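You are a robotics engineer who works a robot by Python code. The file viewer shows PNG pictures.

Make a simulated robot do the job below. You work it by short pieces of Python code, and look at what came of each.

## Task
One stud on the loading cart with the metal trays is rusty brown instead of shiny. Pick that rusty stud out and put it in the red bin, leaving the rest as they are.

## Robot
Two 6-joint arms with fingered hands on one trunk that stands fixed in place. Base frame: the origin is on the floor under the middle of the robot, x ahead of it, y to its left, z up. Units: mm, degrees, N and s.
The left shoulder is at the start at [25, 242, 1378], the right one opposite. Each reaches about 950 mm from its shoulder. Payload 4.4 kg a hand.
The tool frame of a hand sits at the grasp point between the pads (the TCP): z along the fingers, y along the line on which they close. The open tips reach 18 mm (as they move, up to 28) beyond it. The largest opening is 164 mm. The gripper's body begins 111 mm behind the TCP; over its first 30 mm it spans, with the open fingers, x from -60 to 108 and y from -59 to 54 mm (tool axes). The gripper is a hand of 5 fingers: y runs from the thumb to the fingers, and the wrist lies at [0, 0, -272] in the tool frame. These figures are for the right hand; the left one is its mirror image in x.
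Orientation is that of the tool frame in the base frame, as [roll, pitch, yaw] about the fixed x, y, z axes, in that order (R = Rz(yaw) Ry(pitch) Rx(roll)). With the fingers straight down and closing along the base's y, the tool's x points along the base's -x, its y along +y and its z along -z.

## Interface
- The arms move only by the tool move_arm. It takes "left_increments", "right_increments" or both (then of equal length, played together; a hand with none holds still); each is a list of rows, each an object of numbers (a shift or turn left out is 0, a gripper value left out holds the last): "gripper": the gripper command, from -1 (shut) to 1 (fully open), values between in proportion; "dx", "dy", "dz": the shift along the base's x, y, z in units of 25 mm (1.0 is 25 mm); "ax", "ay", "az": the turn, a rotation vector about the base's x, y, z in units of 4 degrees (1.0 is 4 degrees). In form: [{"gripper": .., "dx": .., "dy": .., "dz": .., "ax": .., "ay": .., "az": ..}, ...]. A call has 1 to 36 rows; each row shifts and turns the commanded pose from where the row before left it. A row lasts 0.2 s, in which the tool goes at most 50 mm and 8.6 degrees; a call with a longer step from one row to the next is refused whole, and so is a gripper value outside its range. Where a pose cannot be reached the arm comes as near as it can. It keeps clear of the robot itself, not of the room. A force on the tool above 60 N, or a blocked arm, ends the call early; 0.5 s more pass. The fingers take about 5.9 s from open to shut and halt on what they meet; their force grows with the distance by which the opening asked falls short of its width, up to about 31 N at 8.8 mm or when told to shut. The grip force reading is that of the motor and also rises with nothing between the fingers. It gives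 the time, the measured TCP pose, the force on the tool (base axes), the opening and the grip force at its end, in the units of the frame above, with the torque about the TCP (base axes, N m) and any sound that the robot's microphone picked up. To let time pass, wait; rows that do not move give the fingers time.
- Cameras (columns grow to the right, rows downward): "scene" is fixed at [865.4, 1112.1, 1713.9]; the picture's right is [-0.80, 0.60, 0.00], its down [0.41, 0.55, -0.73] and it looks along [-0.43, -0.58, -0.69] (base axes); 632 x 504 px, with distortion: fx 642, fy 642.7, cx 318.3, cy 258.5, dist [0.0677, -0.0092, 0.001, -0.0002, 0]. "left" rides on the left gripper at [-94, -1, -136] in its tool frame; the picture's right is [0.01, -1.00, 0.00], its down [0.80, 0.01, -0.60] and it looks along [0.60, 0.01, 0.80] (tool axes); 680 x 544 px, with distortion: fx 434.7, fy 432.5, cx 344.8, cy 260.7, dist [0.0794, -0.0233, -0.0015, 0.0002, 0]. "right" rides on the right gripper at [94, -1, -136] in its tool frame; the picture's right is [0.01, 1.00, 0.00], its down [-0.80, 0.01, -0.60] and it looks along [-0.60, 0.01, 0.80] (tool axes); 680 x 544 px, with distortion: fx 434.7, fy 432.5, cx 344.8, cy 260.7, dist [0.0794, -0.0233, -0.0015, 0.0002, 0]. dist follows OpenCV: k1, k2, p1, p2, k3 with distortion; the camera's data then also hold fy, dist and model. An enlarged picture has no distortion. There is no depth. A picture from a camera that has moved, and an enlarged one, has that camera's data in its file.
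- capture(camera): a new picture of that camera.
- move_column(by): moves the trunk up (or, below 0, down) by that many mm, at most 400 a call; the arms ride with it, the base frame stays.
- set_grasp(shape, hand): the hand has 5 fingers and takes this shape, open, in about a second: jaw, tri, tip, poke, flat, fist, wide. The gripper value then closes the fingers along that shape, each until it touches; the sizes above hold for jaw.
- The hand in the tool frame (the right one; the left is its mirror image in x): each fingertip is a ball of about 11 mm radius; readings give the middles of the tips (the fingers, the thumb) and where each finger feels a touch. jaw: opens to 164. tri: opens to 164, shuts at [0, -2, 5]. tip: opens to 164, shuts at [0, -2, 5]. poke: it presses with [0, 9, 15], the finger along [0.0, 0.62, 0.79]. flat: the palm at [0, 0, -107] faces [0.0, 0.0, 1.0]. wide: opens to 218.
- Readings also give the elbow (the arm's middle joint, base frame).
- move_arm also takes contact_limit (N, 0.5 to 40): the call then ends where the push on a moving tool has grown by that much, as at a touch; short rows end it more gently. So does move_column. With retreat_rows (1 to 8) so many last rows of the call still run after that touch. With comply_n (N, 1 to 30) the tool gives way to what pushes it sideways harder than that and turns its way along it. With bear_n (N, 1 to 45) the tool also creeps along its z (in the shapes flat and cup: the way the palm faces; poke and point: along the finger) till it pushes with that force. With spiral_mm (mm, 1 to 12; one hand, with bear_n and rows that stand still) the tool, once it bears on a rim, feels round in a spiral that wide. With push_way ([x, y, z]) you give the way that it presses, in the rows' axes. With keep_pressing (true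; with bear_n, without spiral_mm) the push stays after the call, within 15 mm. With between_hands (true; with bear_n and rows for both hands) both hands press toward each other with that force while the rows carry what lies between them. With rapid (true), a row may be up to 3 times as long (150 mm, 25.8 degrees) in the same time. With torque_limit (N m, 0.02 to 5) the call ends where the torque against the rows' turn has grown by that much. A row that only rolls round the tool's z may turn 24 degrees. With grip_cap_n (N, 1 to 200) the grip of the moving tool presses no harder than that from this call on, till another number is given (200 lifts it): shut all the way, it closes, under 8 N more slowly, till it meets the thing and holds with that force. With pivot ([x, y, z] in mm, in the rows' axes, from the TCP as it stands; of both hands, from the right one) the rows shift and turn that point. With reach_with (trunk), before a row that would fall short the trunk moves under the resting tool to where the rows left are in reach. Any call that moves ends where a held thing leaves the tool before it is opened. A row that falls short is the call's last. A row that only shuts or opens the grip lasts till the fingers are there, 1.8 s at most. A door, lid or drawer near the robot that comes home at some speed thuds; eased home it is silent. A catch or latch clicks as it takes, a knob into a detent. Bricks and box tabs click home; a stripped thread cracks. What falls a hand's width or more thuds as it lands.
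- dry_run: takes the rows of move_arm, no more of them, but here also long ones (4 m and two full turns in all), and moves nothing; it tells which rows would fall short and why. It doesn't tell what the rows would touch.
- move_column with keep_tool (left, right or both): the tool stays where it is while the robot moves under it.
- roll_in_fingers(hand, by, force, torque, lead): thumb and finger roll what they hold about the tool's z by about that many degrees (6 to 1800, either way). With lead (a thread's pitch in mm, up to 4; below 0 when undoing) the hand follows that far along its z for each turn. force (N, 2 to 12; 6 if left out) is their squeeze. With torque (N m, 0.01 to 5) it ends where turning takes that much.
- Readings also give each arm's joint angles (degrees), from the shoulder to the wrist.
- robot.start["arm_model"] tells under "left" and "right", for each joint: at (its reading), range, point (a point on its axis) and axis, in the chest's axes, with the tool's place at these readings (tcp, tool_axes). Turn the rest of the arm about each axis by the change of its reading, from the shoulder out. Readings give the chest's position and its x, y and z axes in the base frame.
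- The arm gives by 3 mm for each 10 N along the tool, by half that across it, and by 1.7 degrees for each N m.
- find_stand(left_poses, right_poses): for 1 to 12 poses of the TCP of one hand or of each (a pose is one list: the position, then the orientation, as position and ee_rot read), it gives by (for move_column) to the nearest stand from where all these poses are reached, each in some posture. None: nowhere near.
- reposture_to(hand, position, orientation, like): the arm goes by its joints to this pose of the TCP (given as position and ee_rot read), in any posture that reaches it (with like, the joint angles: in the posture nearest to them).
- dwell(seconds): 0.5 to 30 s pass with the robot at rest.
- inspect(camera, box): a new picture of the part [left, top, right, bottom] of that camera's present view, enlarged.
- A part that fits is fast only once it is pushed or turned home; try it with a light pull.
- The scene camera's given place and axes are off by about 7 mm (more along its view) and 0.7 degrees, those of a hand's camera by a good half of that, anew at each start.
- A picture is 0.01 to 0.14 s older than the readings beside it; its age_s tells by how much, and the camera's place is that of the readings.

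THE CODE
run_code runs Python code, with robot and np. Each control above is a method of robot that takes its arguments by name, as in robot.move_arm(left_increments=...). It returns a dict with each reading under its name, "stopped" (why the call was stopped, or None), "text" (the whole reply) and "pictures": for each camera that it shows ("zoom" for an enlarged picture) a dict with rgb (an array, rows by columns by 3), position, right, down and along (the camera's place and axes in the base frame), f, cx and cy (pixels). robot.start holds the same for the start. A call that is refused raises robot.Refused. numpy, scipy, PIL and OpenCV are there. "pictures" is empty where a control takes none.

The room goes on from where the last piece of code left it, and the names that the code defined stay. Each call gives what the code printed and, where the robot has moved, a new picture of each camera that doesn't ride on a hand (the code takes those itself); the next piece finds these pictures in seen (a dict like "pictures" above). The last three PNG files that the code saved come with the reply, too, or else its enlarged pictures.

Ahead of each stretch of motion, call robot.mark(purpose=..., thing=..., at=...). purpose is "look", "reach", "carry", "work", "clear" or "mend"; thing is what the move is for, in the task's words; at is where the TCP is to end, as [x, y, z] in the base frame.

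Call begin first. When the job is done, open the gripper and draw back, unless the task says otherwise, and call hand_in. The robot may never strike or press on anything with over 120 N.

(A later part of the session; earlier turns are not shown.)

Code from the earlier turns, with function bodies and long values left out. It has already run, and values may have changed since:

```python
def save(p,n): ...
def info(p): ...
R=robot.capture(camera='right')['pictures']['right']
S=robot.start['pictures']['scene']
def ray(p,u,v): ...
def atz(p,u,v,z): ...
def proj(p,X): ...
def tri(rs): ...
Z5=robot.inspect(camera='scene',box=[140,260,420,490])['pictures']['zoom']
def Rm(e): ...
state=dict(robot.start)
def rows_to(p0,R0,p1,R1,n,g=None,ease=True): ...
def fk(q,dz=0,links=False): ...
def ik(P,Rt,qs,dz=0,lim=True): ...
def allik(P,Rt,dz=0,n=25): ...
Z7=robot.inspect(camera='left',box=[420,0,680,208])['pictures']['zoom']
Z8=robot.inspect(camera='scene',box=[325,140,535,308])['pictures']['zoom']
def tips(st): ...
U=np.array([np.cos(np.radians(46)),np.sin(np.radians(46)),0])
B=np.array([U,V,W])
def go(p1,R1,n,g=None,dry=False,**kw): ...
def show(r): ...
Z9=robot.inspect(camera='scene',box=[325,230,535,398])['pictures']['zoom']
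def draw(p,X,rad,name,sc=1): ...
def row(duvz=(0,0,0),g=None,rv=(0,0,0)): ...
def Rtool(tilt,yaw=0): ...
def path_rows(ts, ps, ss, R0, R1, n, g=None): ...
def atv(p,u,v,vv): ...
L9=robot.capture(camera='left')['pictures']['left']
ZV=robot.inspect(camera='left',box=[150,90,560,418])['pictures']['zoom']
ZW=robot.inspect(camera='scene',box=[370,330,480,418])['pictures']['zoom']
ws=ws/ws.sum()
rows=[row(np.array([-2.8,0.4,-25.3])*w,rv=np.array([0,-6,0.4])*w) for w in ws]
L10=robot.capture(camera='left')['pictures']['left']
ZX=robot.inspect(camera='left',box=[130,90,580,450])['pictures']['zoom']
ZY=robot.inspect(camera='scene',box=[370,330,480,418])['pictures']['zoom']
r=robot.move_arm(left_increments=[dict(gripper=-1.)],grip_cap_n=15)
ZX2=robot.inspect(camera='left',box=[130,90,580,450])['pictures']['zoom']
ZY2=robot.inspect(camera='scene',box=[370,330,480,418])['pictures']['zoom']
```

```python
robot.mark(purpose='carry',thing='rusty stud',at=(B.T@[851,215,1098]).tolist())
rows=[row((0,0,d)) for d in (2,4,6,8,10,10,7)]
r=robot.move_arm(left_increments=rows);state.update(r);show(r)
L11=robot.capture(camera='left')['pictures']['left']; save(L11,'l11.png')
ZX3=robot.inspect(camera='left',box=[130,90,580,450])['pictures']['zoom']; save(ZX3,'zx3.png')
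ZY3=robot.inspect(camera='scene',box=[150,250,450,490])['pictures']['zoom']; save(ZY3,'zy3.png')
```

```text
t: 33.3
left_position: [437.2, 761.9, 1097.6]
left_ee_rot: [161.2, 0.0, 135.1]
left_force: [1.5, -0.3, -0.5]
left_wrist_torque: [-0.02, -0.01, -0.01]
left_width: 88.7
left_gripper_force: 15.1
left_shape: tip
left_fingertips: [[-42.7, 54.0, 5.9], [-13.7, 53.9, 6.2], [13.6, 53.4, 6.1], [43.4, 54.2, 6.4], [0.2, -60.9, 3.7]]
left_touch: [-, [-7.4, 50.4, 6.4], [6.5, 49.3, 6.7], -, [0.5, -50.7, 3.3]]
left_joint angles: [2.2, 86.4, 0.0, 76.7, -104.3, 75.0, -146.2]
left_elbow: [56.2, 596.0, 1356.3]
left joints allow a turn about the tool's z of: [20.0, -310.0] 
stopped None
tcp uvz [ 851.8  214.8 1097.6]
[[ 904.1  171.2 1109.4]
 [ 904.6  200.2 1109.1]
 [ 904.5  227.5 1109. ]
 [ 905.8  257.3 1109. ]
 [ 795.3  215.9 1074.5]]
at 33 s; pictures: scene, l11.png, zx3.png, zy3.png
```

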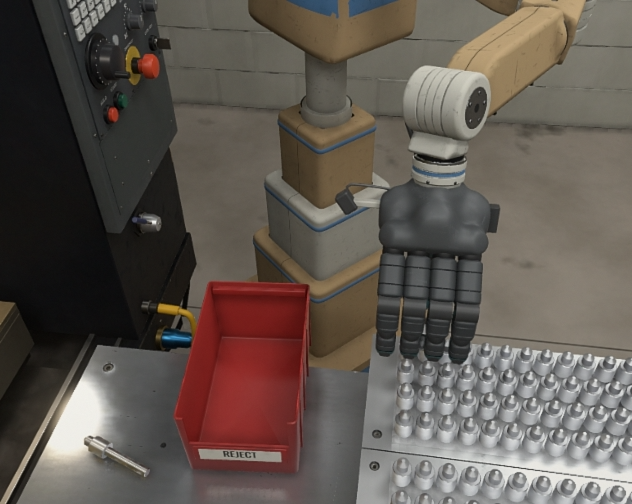

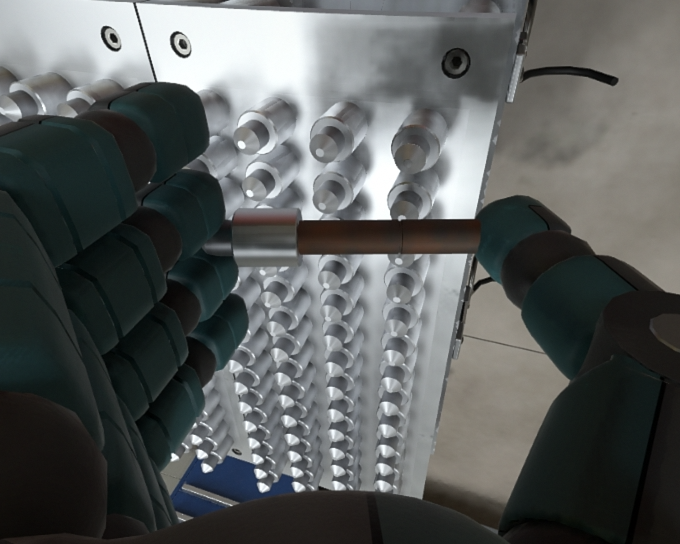

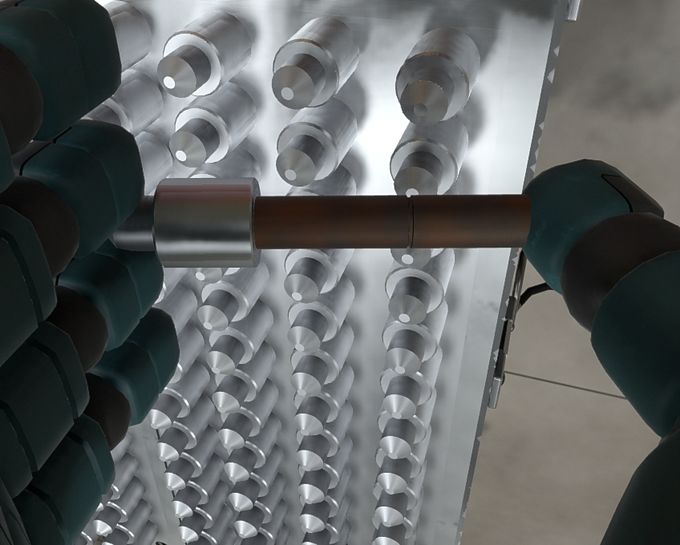

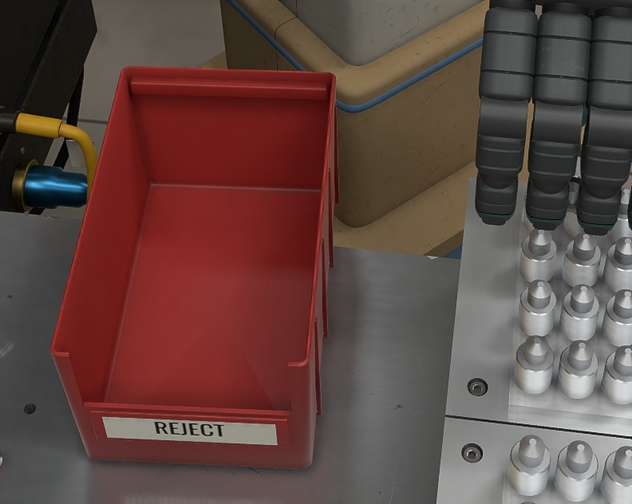

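```python
rim=[B@atz(ZY3,*q,1040) for q in [(125,71),(332,76),(306,361),(57,350)]]
print('inner rim',rim)
print('flanges',B@atz(ZY3,69,354,1040),B@atz(ZY3,288,364,1040),'back ledge',[B@atz(ZY3,230,88,z) for z in (1030,1035)])
print('machine floor line',B@atz(R,185,315,0),B@atz(R,530,0,0))
for z in (1000,1100,1200,1300,1400): print('estop',B@atz(S,158,66,z),'panel corner',B@atz(S,176,130,z),B@atz(S,118,232,z))
print('cam',B@S['position'])
q=np.array(state['left_joint angles'])
for P,Rt in [(B.T@[875,-10,1095],Rtool(8,4)),(B.T@[875,-10,945],Rtool(8,4))]:
    q,e=ik(P,Rt,q);l=fk(q,links=True)[2];print(q,e);print(l[3:]@B.T,proj(S,l[3:]))
# thumb knuckle outline from earlier pictures
print('thumb outer, 45 open',B@atv(Z9,108,165,0)*0, )
def atu(p,u,v,uu):
    o,d=ray(p,u,v);return o+d*(uu-o@U)/(d@U)
print('w45 thumb',[B@atu(Z9,*a,857)-[856.2,215.7,1118.2] for a in [(108,165),(110,120),(140,220),(178,262),(160,50)]])
print('w45 fing',[B@atu(Z9,*a,900)-[856.2,215.7,1118.2] for a in [(536,275),(490,325),(440,358),(510,120)]])
print('w164 thumb',[B@atu(Z8,*a,753)-[752.7,215,1127.7] for a in [(60,320),(85,280),(122,215),(130,183),(195,120)]])
print('w164 fing',[B@atu(Z8,*a,796)-[752.7,215,1127.7] for a in [(556,440),(550,360),(535,300),(500,150)]])
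```

```text
inner rim [array([ 766.2,  -92.2, 1040. ]), array([ 752.6,   51.1, 1040. ]), array([ 979.1,   68. , 1040. ]), array([ 990.2,  -75. , 1040. ])]
flanges [ 991.9  -67.4 1040. ] [ 982.3   58.2 1040. ] back ledge [array([ 763.6,  -19.1, 1030. ]), array([ 768.3,  -17.9, 1035. ])]
machine floor line [  432.5 -1985.2     0. ] [ 450.9 -494.3    0. ]
estop [  49.2 -401.9 1000. ] panel corner [ 310.1 -282.9 1000. ] [ 630.  -288.8 1000. ]
estop [ 238.6 -324.6 1100. ] panel corner [ 463.  -222.3 1100. ] [ 738.  -227.3 1100. ]
estop [ 427.9 -247.3 1200. ] panel corner [ 615.8 -161.6 1200. ] [ 846.1 -165.8 1200. ]
estop [ 617.3 -170.  1300. ] panel corner [ 768.6 -101.  1300. ] [ 954.1 -104.4 1300. ]
estop [ 806.7  -92.7 1400. ] panel corner [ 921.4  -40.4 1400. ] [1062.1  -42.9 1400. ]
cam [1401.1  150.  1713.9]
[  53.5   49.9    0.    42.6 -148.6   99.4 -150.9] 6.16710843716182e-13
[[ 541.7  111.6 1296.3]
 [ 646.    80.7 1301.7]
 [ 837.4  -12.6 1364.4]
 [ 845.   -12.1 1309.9]] [[369.1  55.9]
 [339.6  87.7]
 [231.2 117.9]
 [234.9 166.3]]
[  51.5   42.8    0.    24.  -151.6   78.7 -155.4] 5.973853793533202e-12
[[ 527.8   83.6 1263.6]
 [ 629.5   63.6 1230. ]
 [ 837.4  -12.6 1214.4]
 [ 845.   -12.1 1159.9]] [[349.4  71.8]
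 [327.4 128.2]
 [243.2 229. ]
 [245.8 266.4]]
thumb outer, 45 open [-0.  0. -0.]
w45 thumb [array([  0.8, -84.5,  39.9]), array([  0.8, -84.9,  65.1]), array([  0.8, -70. ,   9.5]), array([  0.8, -52.8, -14. ]), array([  0.8, -67.8, 104.2])]
w45 fing [array([43.8, 79.4, 46.1]), array([43.8, 67.9, 15.2]), array([43.8, 52.5, -7.5]), array([ 43.8,  55.4, 124.4])]
w164 thumb [array([   0.3, -112.6,   -4.6]), array([   0.3, -102.2,   20.7]), array([  0.3, -87.6,  59.4]), array([  0.3, -85.1,  77.1]), array([  0.3, -60.3, 112.4])]
w164 fing [array([ 43.3, 105.7, -10.1]), array([43.3, 94.1, 35.9]), array([43.3, 81.9, 67.7]), array([ 43.3,  54.8, 140.7])]
at 33 s; pictures: none, as the robot has not moved
```

```python
Rb=Rtool(7,4.3)
cur=B@state['left_position']
rows,poses=path_rows([0,.3,.7,1],[cur,[858,148,1104],[872,55,1098],[880,-9.3,1085]],[0,.3,.72,1],Rm(state['left_ee_rot']),Rb,13)
t=robot.dry_run(left_increments=rows+[row((0,0,-50)),row((0,0,-50)),row((0,0,-48))])['text'];print(t);assert 'every row' in t
robot.mark(purpose='carry',thing='rusty stud',at=(B.T@[880,-9.3,945]).tolist())
r=robot.move_arm(left_increments=rows);state.update(r);show(r)
L12=robot.capture(camera='left')['pictures']['left']; save(L12,'l12.png')
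ZY4=robot.inspect(camera='scene',box=[110,200,390,480])['pictures']['zoom']; save(ZY4,'zy4.png')
```

```text
left hand would fall short: row 16 (row 16: the arm is stretched; short by 5.0 mm and 0.0 degrees; another posture of the arm reaches the last pose; with reach_with the robot looks for a place from which the rows are in reach)
left fingertips at the last pose, as now bent (base frame): [[686.0, 640.0, 938.0], [664.0, 659.0, 938.0], [642.0, 676.0, 938.0], [620.0, 695.0, 938.0], [580.0, 579.0, 927.0]]
Traceback (most recent call last):
  File "code33", line 5, in <module>
    t=robot.dry_run(left_increments=rows+[row((0,0,-50)),row((0,0,-50)),row((0,0,-48))])['text'];print(t);assert 'every row' in t
                                                                                                                 ^^^^^^^^^^^^^^^^
AssertionError
at 33 s; pictures: scene
```

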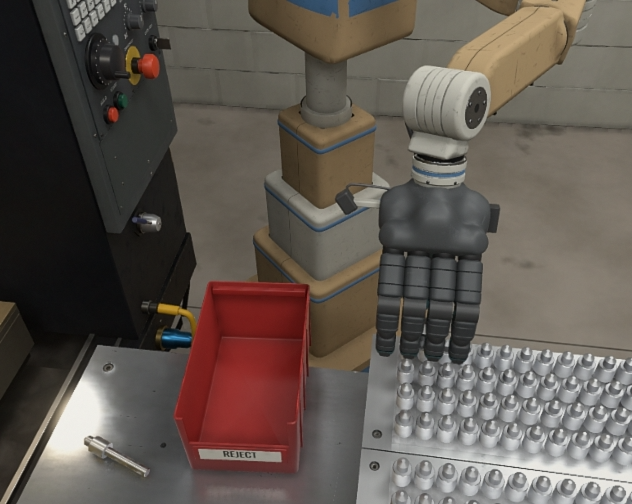

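```python
Rb=Rtool(10,4.3)
rows,poses=path_rows([0,.3,.7,1],[cur,[858,148,1104],[873,55,1099],[882,-9.2,1085]],[0,.3,.72,1],Rm(state['left_ee_rot']),Rb,13)
t=robot.dry_run(left_increments=rows+[row((0,0,-50)),row((0,0,-50)),row((0,0,-42))])['text'];print(t);assert 'every row' in t
robot.mark(purpose='carry',thing='rusty stud',at=(B.T@[882,-9.2,948]).tolist())
r=robot.move_arm(left_increments=rows);state.update(r);show(r)
L12=robot.capture(camera='left')['pictures']['left']; save(L12,'l12.png')
ZY4=robot.inspect(camera='scene',box=[110,200,390,480])['pictures']['zoom']; save(ZY4,'zy4.png')
```

```text
every row is in reach
left fingertips at the last pose, as now bent (base frame): [[687.0, 642.0, 947.0], [665.0, 660.0, 947.0], [643.0, 678.0, 947.0], [621.0, 697.0, 947.0], [582.0, 581.0, 930.0]]
t: 36.4
left_position: [619.9, 628.3, 1086.2]
left_ee_rot: [169.8, 0.0, 140.2]
left_force: [-0.5, -0.2, -1.8]
left_wrist_torque: [-0.02, -0.02, -0.02]
left_width: 88.7
left_gripper_force: 14.1
left_shape: tip
left_fingertips: [[-42.7, 54.0, 5.9], [-13.7, 53.9, 6.2], [13.6, 53.4, 6.1], [43.4, 54.2, 6.4], [0.2, -60.9, 3.7]]
left_touch: [-, [-7.7, 50.2, 6.0], [7.1, 49.8, 6.2], -, [-0.2, -49.6, 3.4]]
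left_joint angles: [49.3, 50.8, 0.0, 49.2, -146.9, 99.2, -148.2]
left_elbow: [277.8, 478.9, 1279.2]
left joints allow a turn about the tool's z of: [20.0, -320.0] 
stopped None
tcp uvz [ 882.6   -9.5 1086.2]
[[ 939.8  -48.1 1090. ]
 [ 937.6  -19.2 1089.6]
 [ 935.1    8.  1089.7]
 [ 933.7   37.8 1089.5]
 [ 823.4  -13.6 1071.8]]
at 36 s; pictures: scene, l12.png, zy4.png
```

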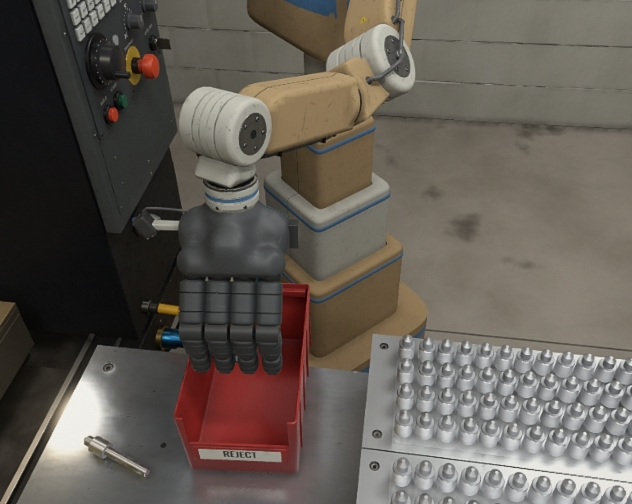

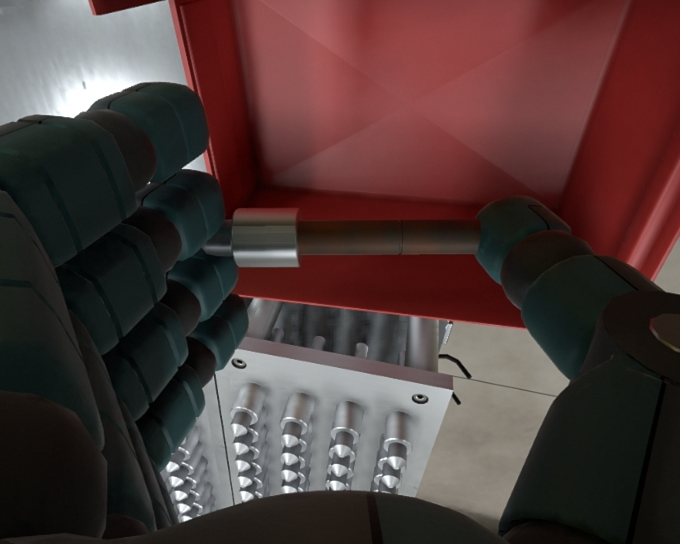

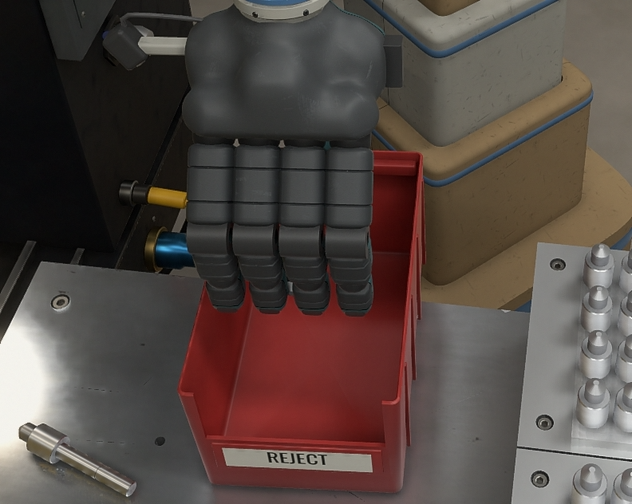

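```python
print('finger edges',B@atu(ZY4,187,222,962),B@atu(ZY4,372,226,954),'nails',B@atu(ZY4,289,311,943))
print('rim by hand cam',B@atz(L12,255,297,1040),B@atz(L12,520,327,1040))
c,e=tri([ray(L12,560,209),ray(ZY3,322,190)]);print('floor back corner',B@c,np.array(e))
c,e=tri([ray(L12,95,13),ray(ZY3,69,356)]);print('flange',B@c,np.array(e))
print('floor edge',[B@atz(L12,*q,920) for q in [(258,186),(560,209),(403,103)]])
c,e=tri([ray(Z7,635,430),ray(Z5,112,178)]);print('blue connector',B@c,np.array(e))
```

```text
finger edges [ 962.   -59.  1181.3] [ 954.    52.5 1185. ] nails [ 943.   -10.1 1076.1]
rim by hand cam [ 938.9   70.2 1040. ] [ 791.9   58.8 1040. ]
floor back corner [756.   44.6 924. ] [3.2 3.2]
flange [ 993.2  -67.8 1039.7] [0.7 0.7]
floor edge [array([978.3,  64.6, 920. ]), array([751.6,  49. , 920. ]), array([873., -13., 920.])]
blue connector [ 566.9 -238.2  654.3] [6.3 6.3]
at 36 s; pictures: none, as the robot has not moved
```

```python
robot.mark(purpose='carry',thing='rusty stud',at=(B.T@[882,-8,952]).tolist())
rows=[row((0,0.7,-8)),row((0,0.8,-14))]+[row((0,0,-d)) for d in (18,18,18,16,12,8)]
r=robot.move_arm(left_increments=rows);state.update(r);show(r)
if r['stopped'] is None and np.linalg.norm(r['left_force'])<4:
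    r=robot.move_arm(left_increments=[row((0,0,-d)) for d in (5,5,4,3,3,2)],contact_limit=3);state.update(r);show(r)
L13=robot.capture(camera='left')['pictures']['left']; save(L13,'l13.png')
ZY5=robot.inspect(camera='scene',box=[110,230,390,500])['pictures']['zoom']; save(ZY5,'zy5.png')
```

```text
t: 38.4
left_position: [618.3, 630.0, 972.3]
left_ee_rot: [169.8, 0.1, 140.2]
left_force: [-1.3, 0.3, -1.8]
left_wrist_torque: [-0.01, 0.01, 0.0]
left_width: 88.6
left_gripper_force: 15.2
left_shape: tip
left_fingertips: [[-42.7, 54.0, 5.9], [-13.7, 53.9, 6.2], [13.6, 53.4, 6.1], [43.4, 54.2, 6.4], [0.2, -60.9, 3.7]]
left_touch: [-, [-6.8, 49.8, 6.4], [7.1, 50.0, 5.7], -, [-0.1, -49.2, 2.6]]
left_joint angles: [44.9, 45.5, 0.0, 40.5, -149.1, 85.8, -150.3]
left_elbow: [277.8, 460.0, 1240.6]
left joints allow a turn about the tool's z of: [20.0, -320.0] 
stopped None
tcp uvz [882.7  -7.1 972.3]
[[939.9 -45.7 976.1]
 [937.7 -16.8 975.8]
 [935.2  10.4 975.7]
 [933.8  40.1 975.5]
 [823.6 -11.3 957.9]]
t: 39.9
left_position: [617.7, 627.2, 951.6]
left_ee_rot: [169.8, 0.1, 140.1]
left_force: [-0.7, 0.5, -0.7]
left_wrist_torque: [-0.03, 0.0, -0.04]
left_width: 88.6
left_gripper_force: 15.4
left_shape: tip
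left_fingertips: [[-42.7, 54.0, 5.9], [-13.7, 53.9, 6.2], [13.6, 53.4, 6.1], [43.4, 54.2, 6.4], [0.2, -60.9, 3.7]]
left_touch: [-, [-7.2, 49.5, 6.8], [6.6, 50.4, 5.2], -, [0.5, -50.3, 2.7]]
left_joint angles: [45.0, 44.3, 0.0, 37.3, -149.8, 82.6, -151.1]
left_elbow: [279.6, 451.9, 1239.1]
left joints allow a turn about the tool's z of: [20.0, -320.0] 
stopped None
tcp uvz [880.3  -8.6 951.6]
[[937.4 -47.4 955.4]
 [935.2 -18.4 955.1]
 [932.8   8.8 955. ]
 [931.5  38.5 954.8]
 [821.1 -12.7 937.2]]
at 40 s; pictures: scene, l13.png, zy5.png
```

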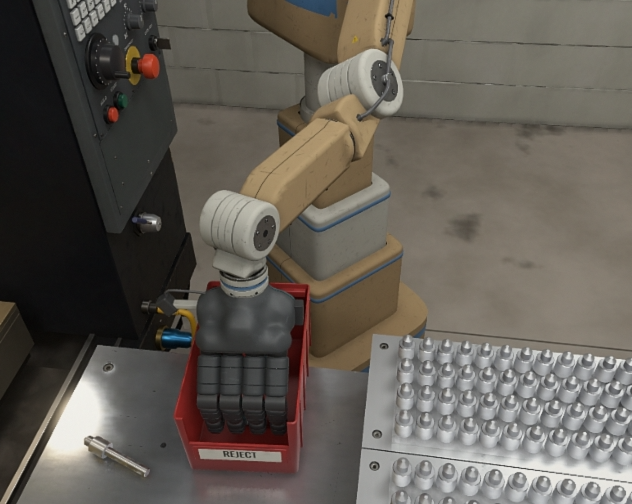

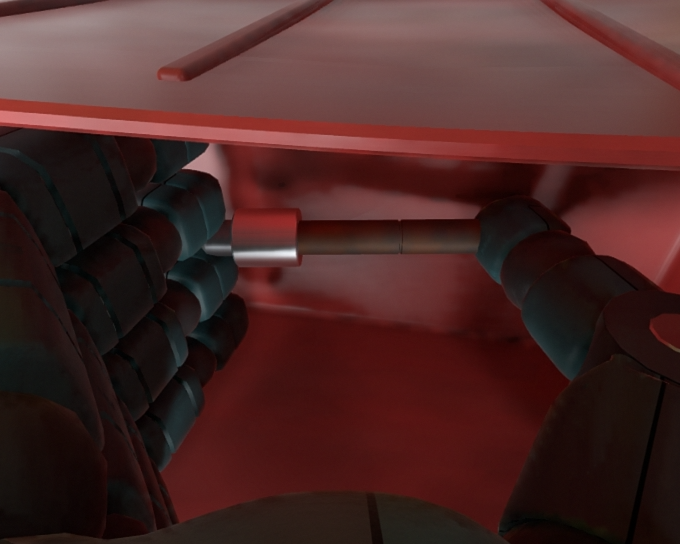

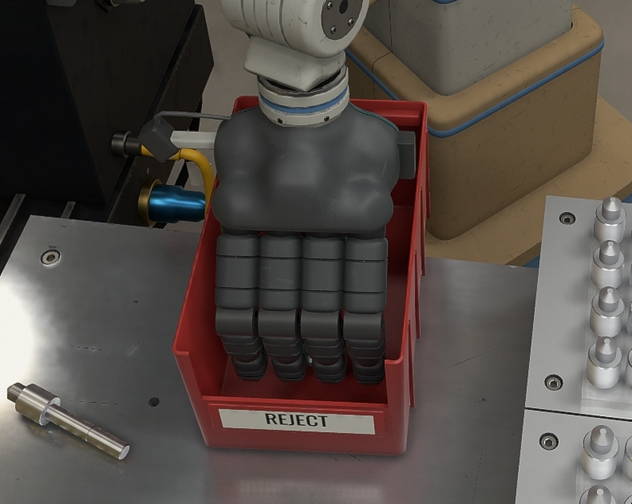

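```python
robot.mark(purpose='clear',thing='rusty stud',at=(B.T@[880,-8,1130]).tolist())
r=robot.move_arm(left_increments=[dict(gripper=0.35)]);state.update(r);show(r)
L14=robot.capture(camera='left')['pictures']['left']; save(L14,'l14.png')
```

```text
t: 41.0
left_position: [617.9, 629.1, 952.2]
left_ee_rot: [170.0, 0.1, 140.7]
left_force: [0.7, 0.9, 2.7]
left_mean force: [-0.01, 0.26, 0.87]
left_wrist_torque: [-0.16, 0.16, -0.01]
left_width: 113.1
left_gripper_force: 0.1
left_shape: tip
left_fingertips: [[-42.3, 66.7, 7.6], [-14.3, 67.4, 7.0], [13.3, 66.7, 7.0], [42.7, 66.8, 6.7], [0.4, -72.0, 3.9]]
left_touch: [-, -, -, -, [2.2, -81.6, 18.3]]
left_joint angles: [45.8, 44.3, 0.0, 36.0, -150.0, 82.5, -151.2]
left_elbow: [285.1, 452.0, 1242.0]
left joints allow a turn about the tool's z of: [20.0, -320.0] 
stopped None
tcp uvz [881.8  -7.5 952.2]
[[952.  -44.1 956.4]
 [950.3 -16.2 957. ]
 [947.4  11.3 956.9]
 [945.   40.6 957.1]
 [811.7 -12.9 935.9]]
at 42 s; pictures: scene, l14.png
```

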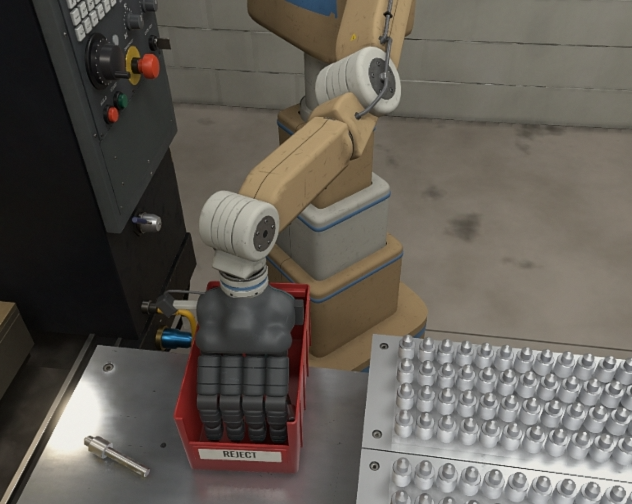

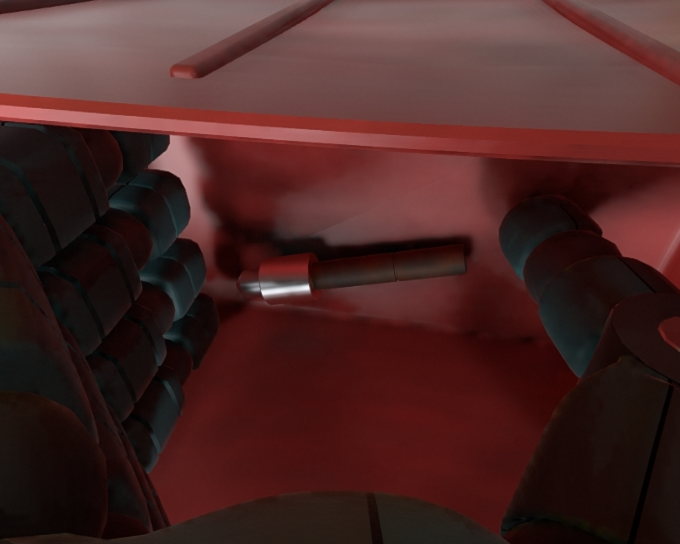

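```python
rows=[row((0,-0.3,6)),row((0.5,-0.3,14)),row((0.5,0,20)),row((0,0,24)),row((0,0,25)),row((0,0,25)),row((-1,0,25)),row((-8,4,22),g=1.),row((-16,10,18)),row((-20,14,13)),row((-18,13,8)),row((-10,7,4))]
t=robot.dry_run(left_increments=rows)['text'];print(t);assert 'every row' in t
robot.mark(purpose='clear',thing='rusty stud',at=(B.T@[810,40,1156]).tolist())
r=robot.move_arm(left_increments=rows);state.update(r);show(r)
A=robot.inspect(camera='scene',box=[140,260,420,490])['pictures']['zoom']; save(A,'fa.png')
A2=robot.inspect(camera='scene',box=[350,300,632,504])['pictures']['zoom']; save(A2,'fb.png')
A3=robot.inspect(camera='scene',box=[385,315,465,390])['pictures']['zoom']; save(A3,'fc.png')
```

```text
every row is in reach
left fingertips at the last pose, as now bent (base frame): [[610.0, 634.0, 1161.0], [588.0, 653.0, 1161.0], [566.0, 670.0, 1161.0], [544.0, 689.0, 1160.0], [492.0, 558.0, 1140.0]]
t: 48.9
left_position: [533.2, 609.0, 1154.1]
left_ee_rot: [169.8, 0.0, 140.7]
left_force: [0.2, 0.8, -0.6]
left_wrist_torque: [0.0, 0.03, -0.01]
left_width: 164.0
left_gripper_force: 0.2
left_shape: tip
left_fingertips: [[-43.2, 92.8, 6.9], [-14.0, 93.3, 6.7], [13.6, 93.4, 7.4], [42.8, 92.7, 7.1], [0.0, -97.0, 3.2]]
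left_joint angles: [35.6, 63.9, 0.0, 77.9, -127.4, 111.1, -133.5]
left_elbow: [199.2, 538.3, 1285.1]
left joints allow a turn about the tool's z of: [30.0, -300.0] 
stopped None
tcp uvz [ 808.5   39.5 1154.1]
[[ 904.3    4.  1163.7]
 [ 902.3   33.2 1164. ]
 [ 900.3   60.7 1163.4]
 [ 897.1   89.7 1163.5]
 [ 713.9   31.7 1133.8]]
at 49 s; pictures: scene, fa.png, fb.png, fc.png
```

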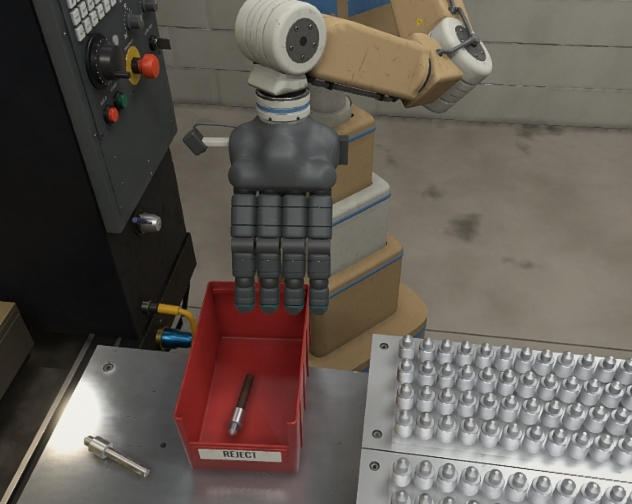

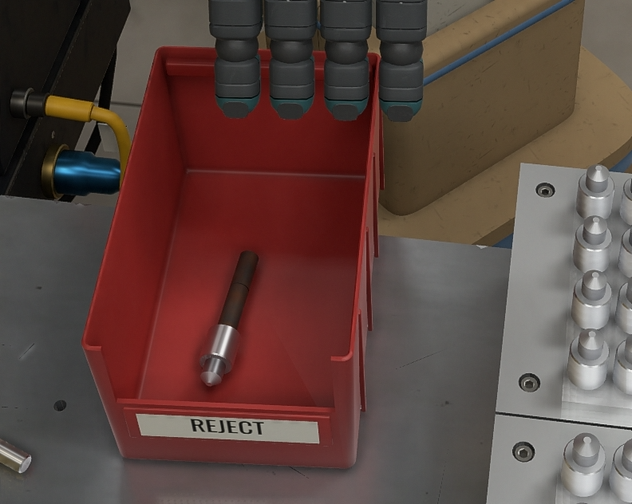

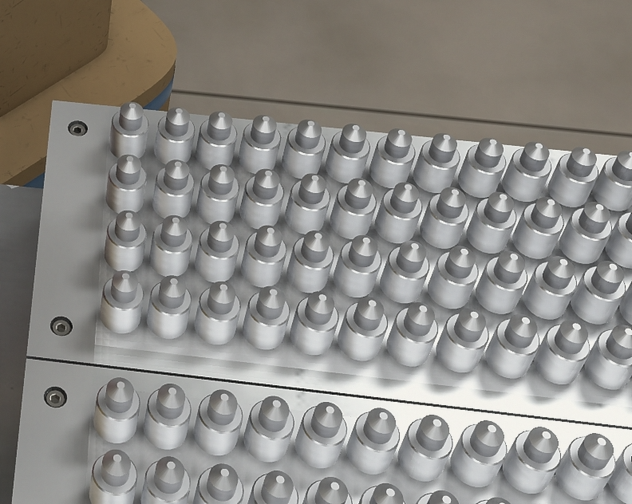

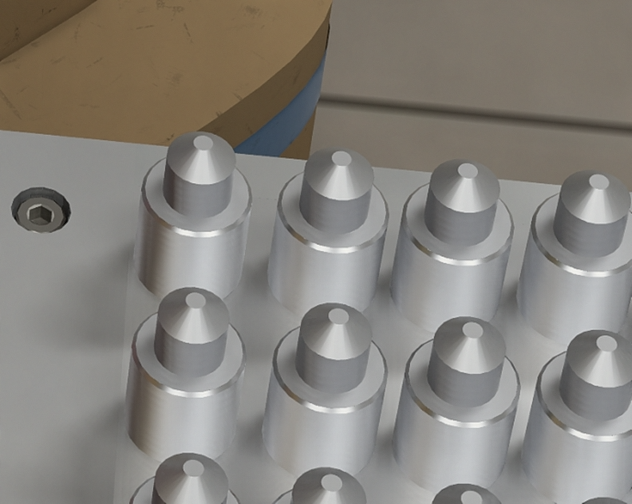

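Request:
hand_in()

```text
Handed in.
```

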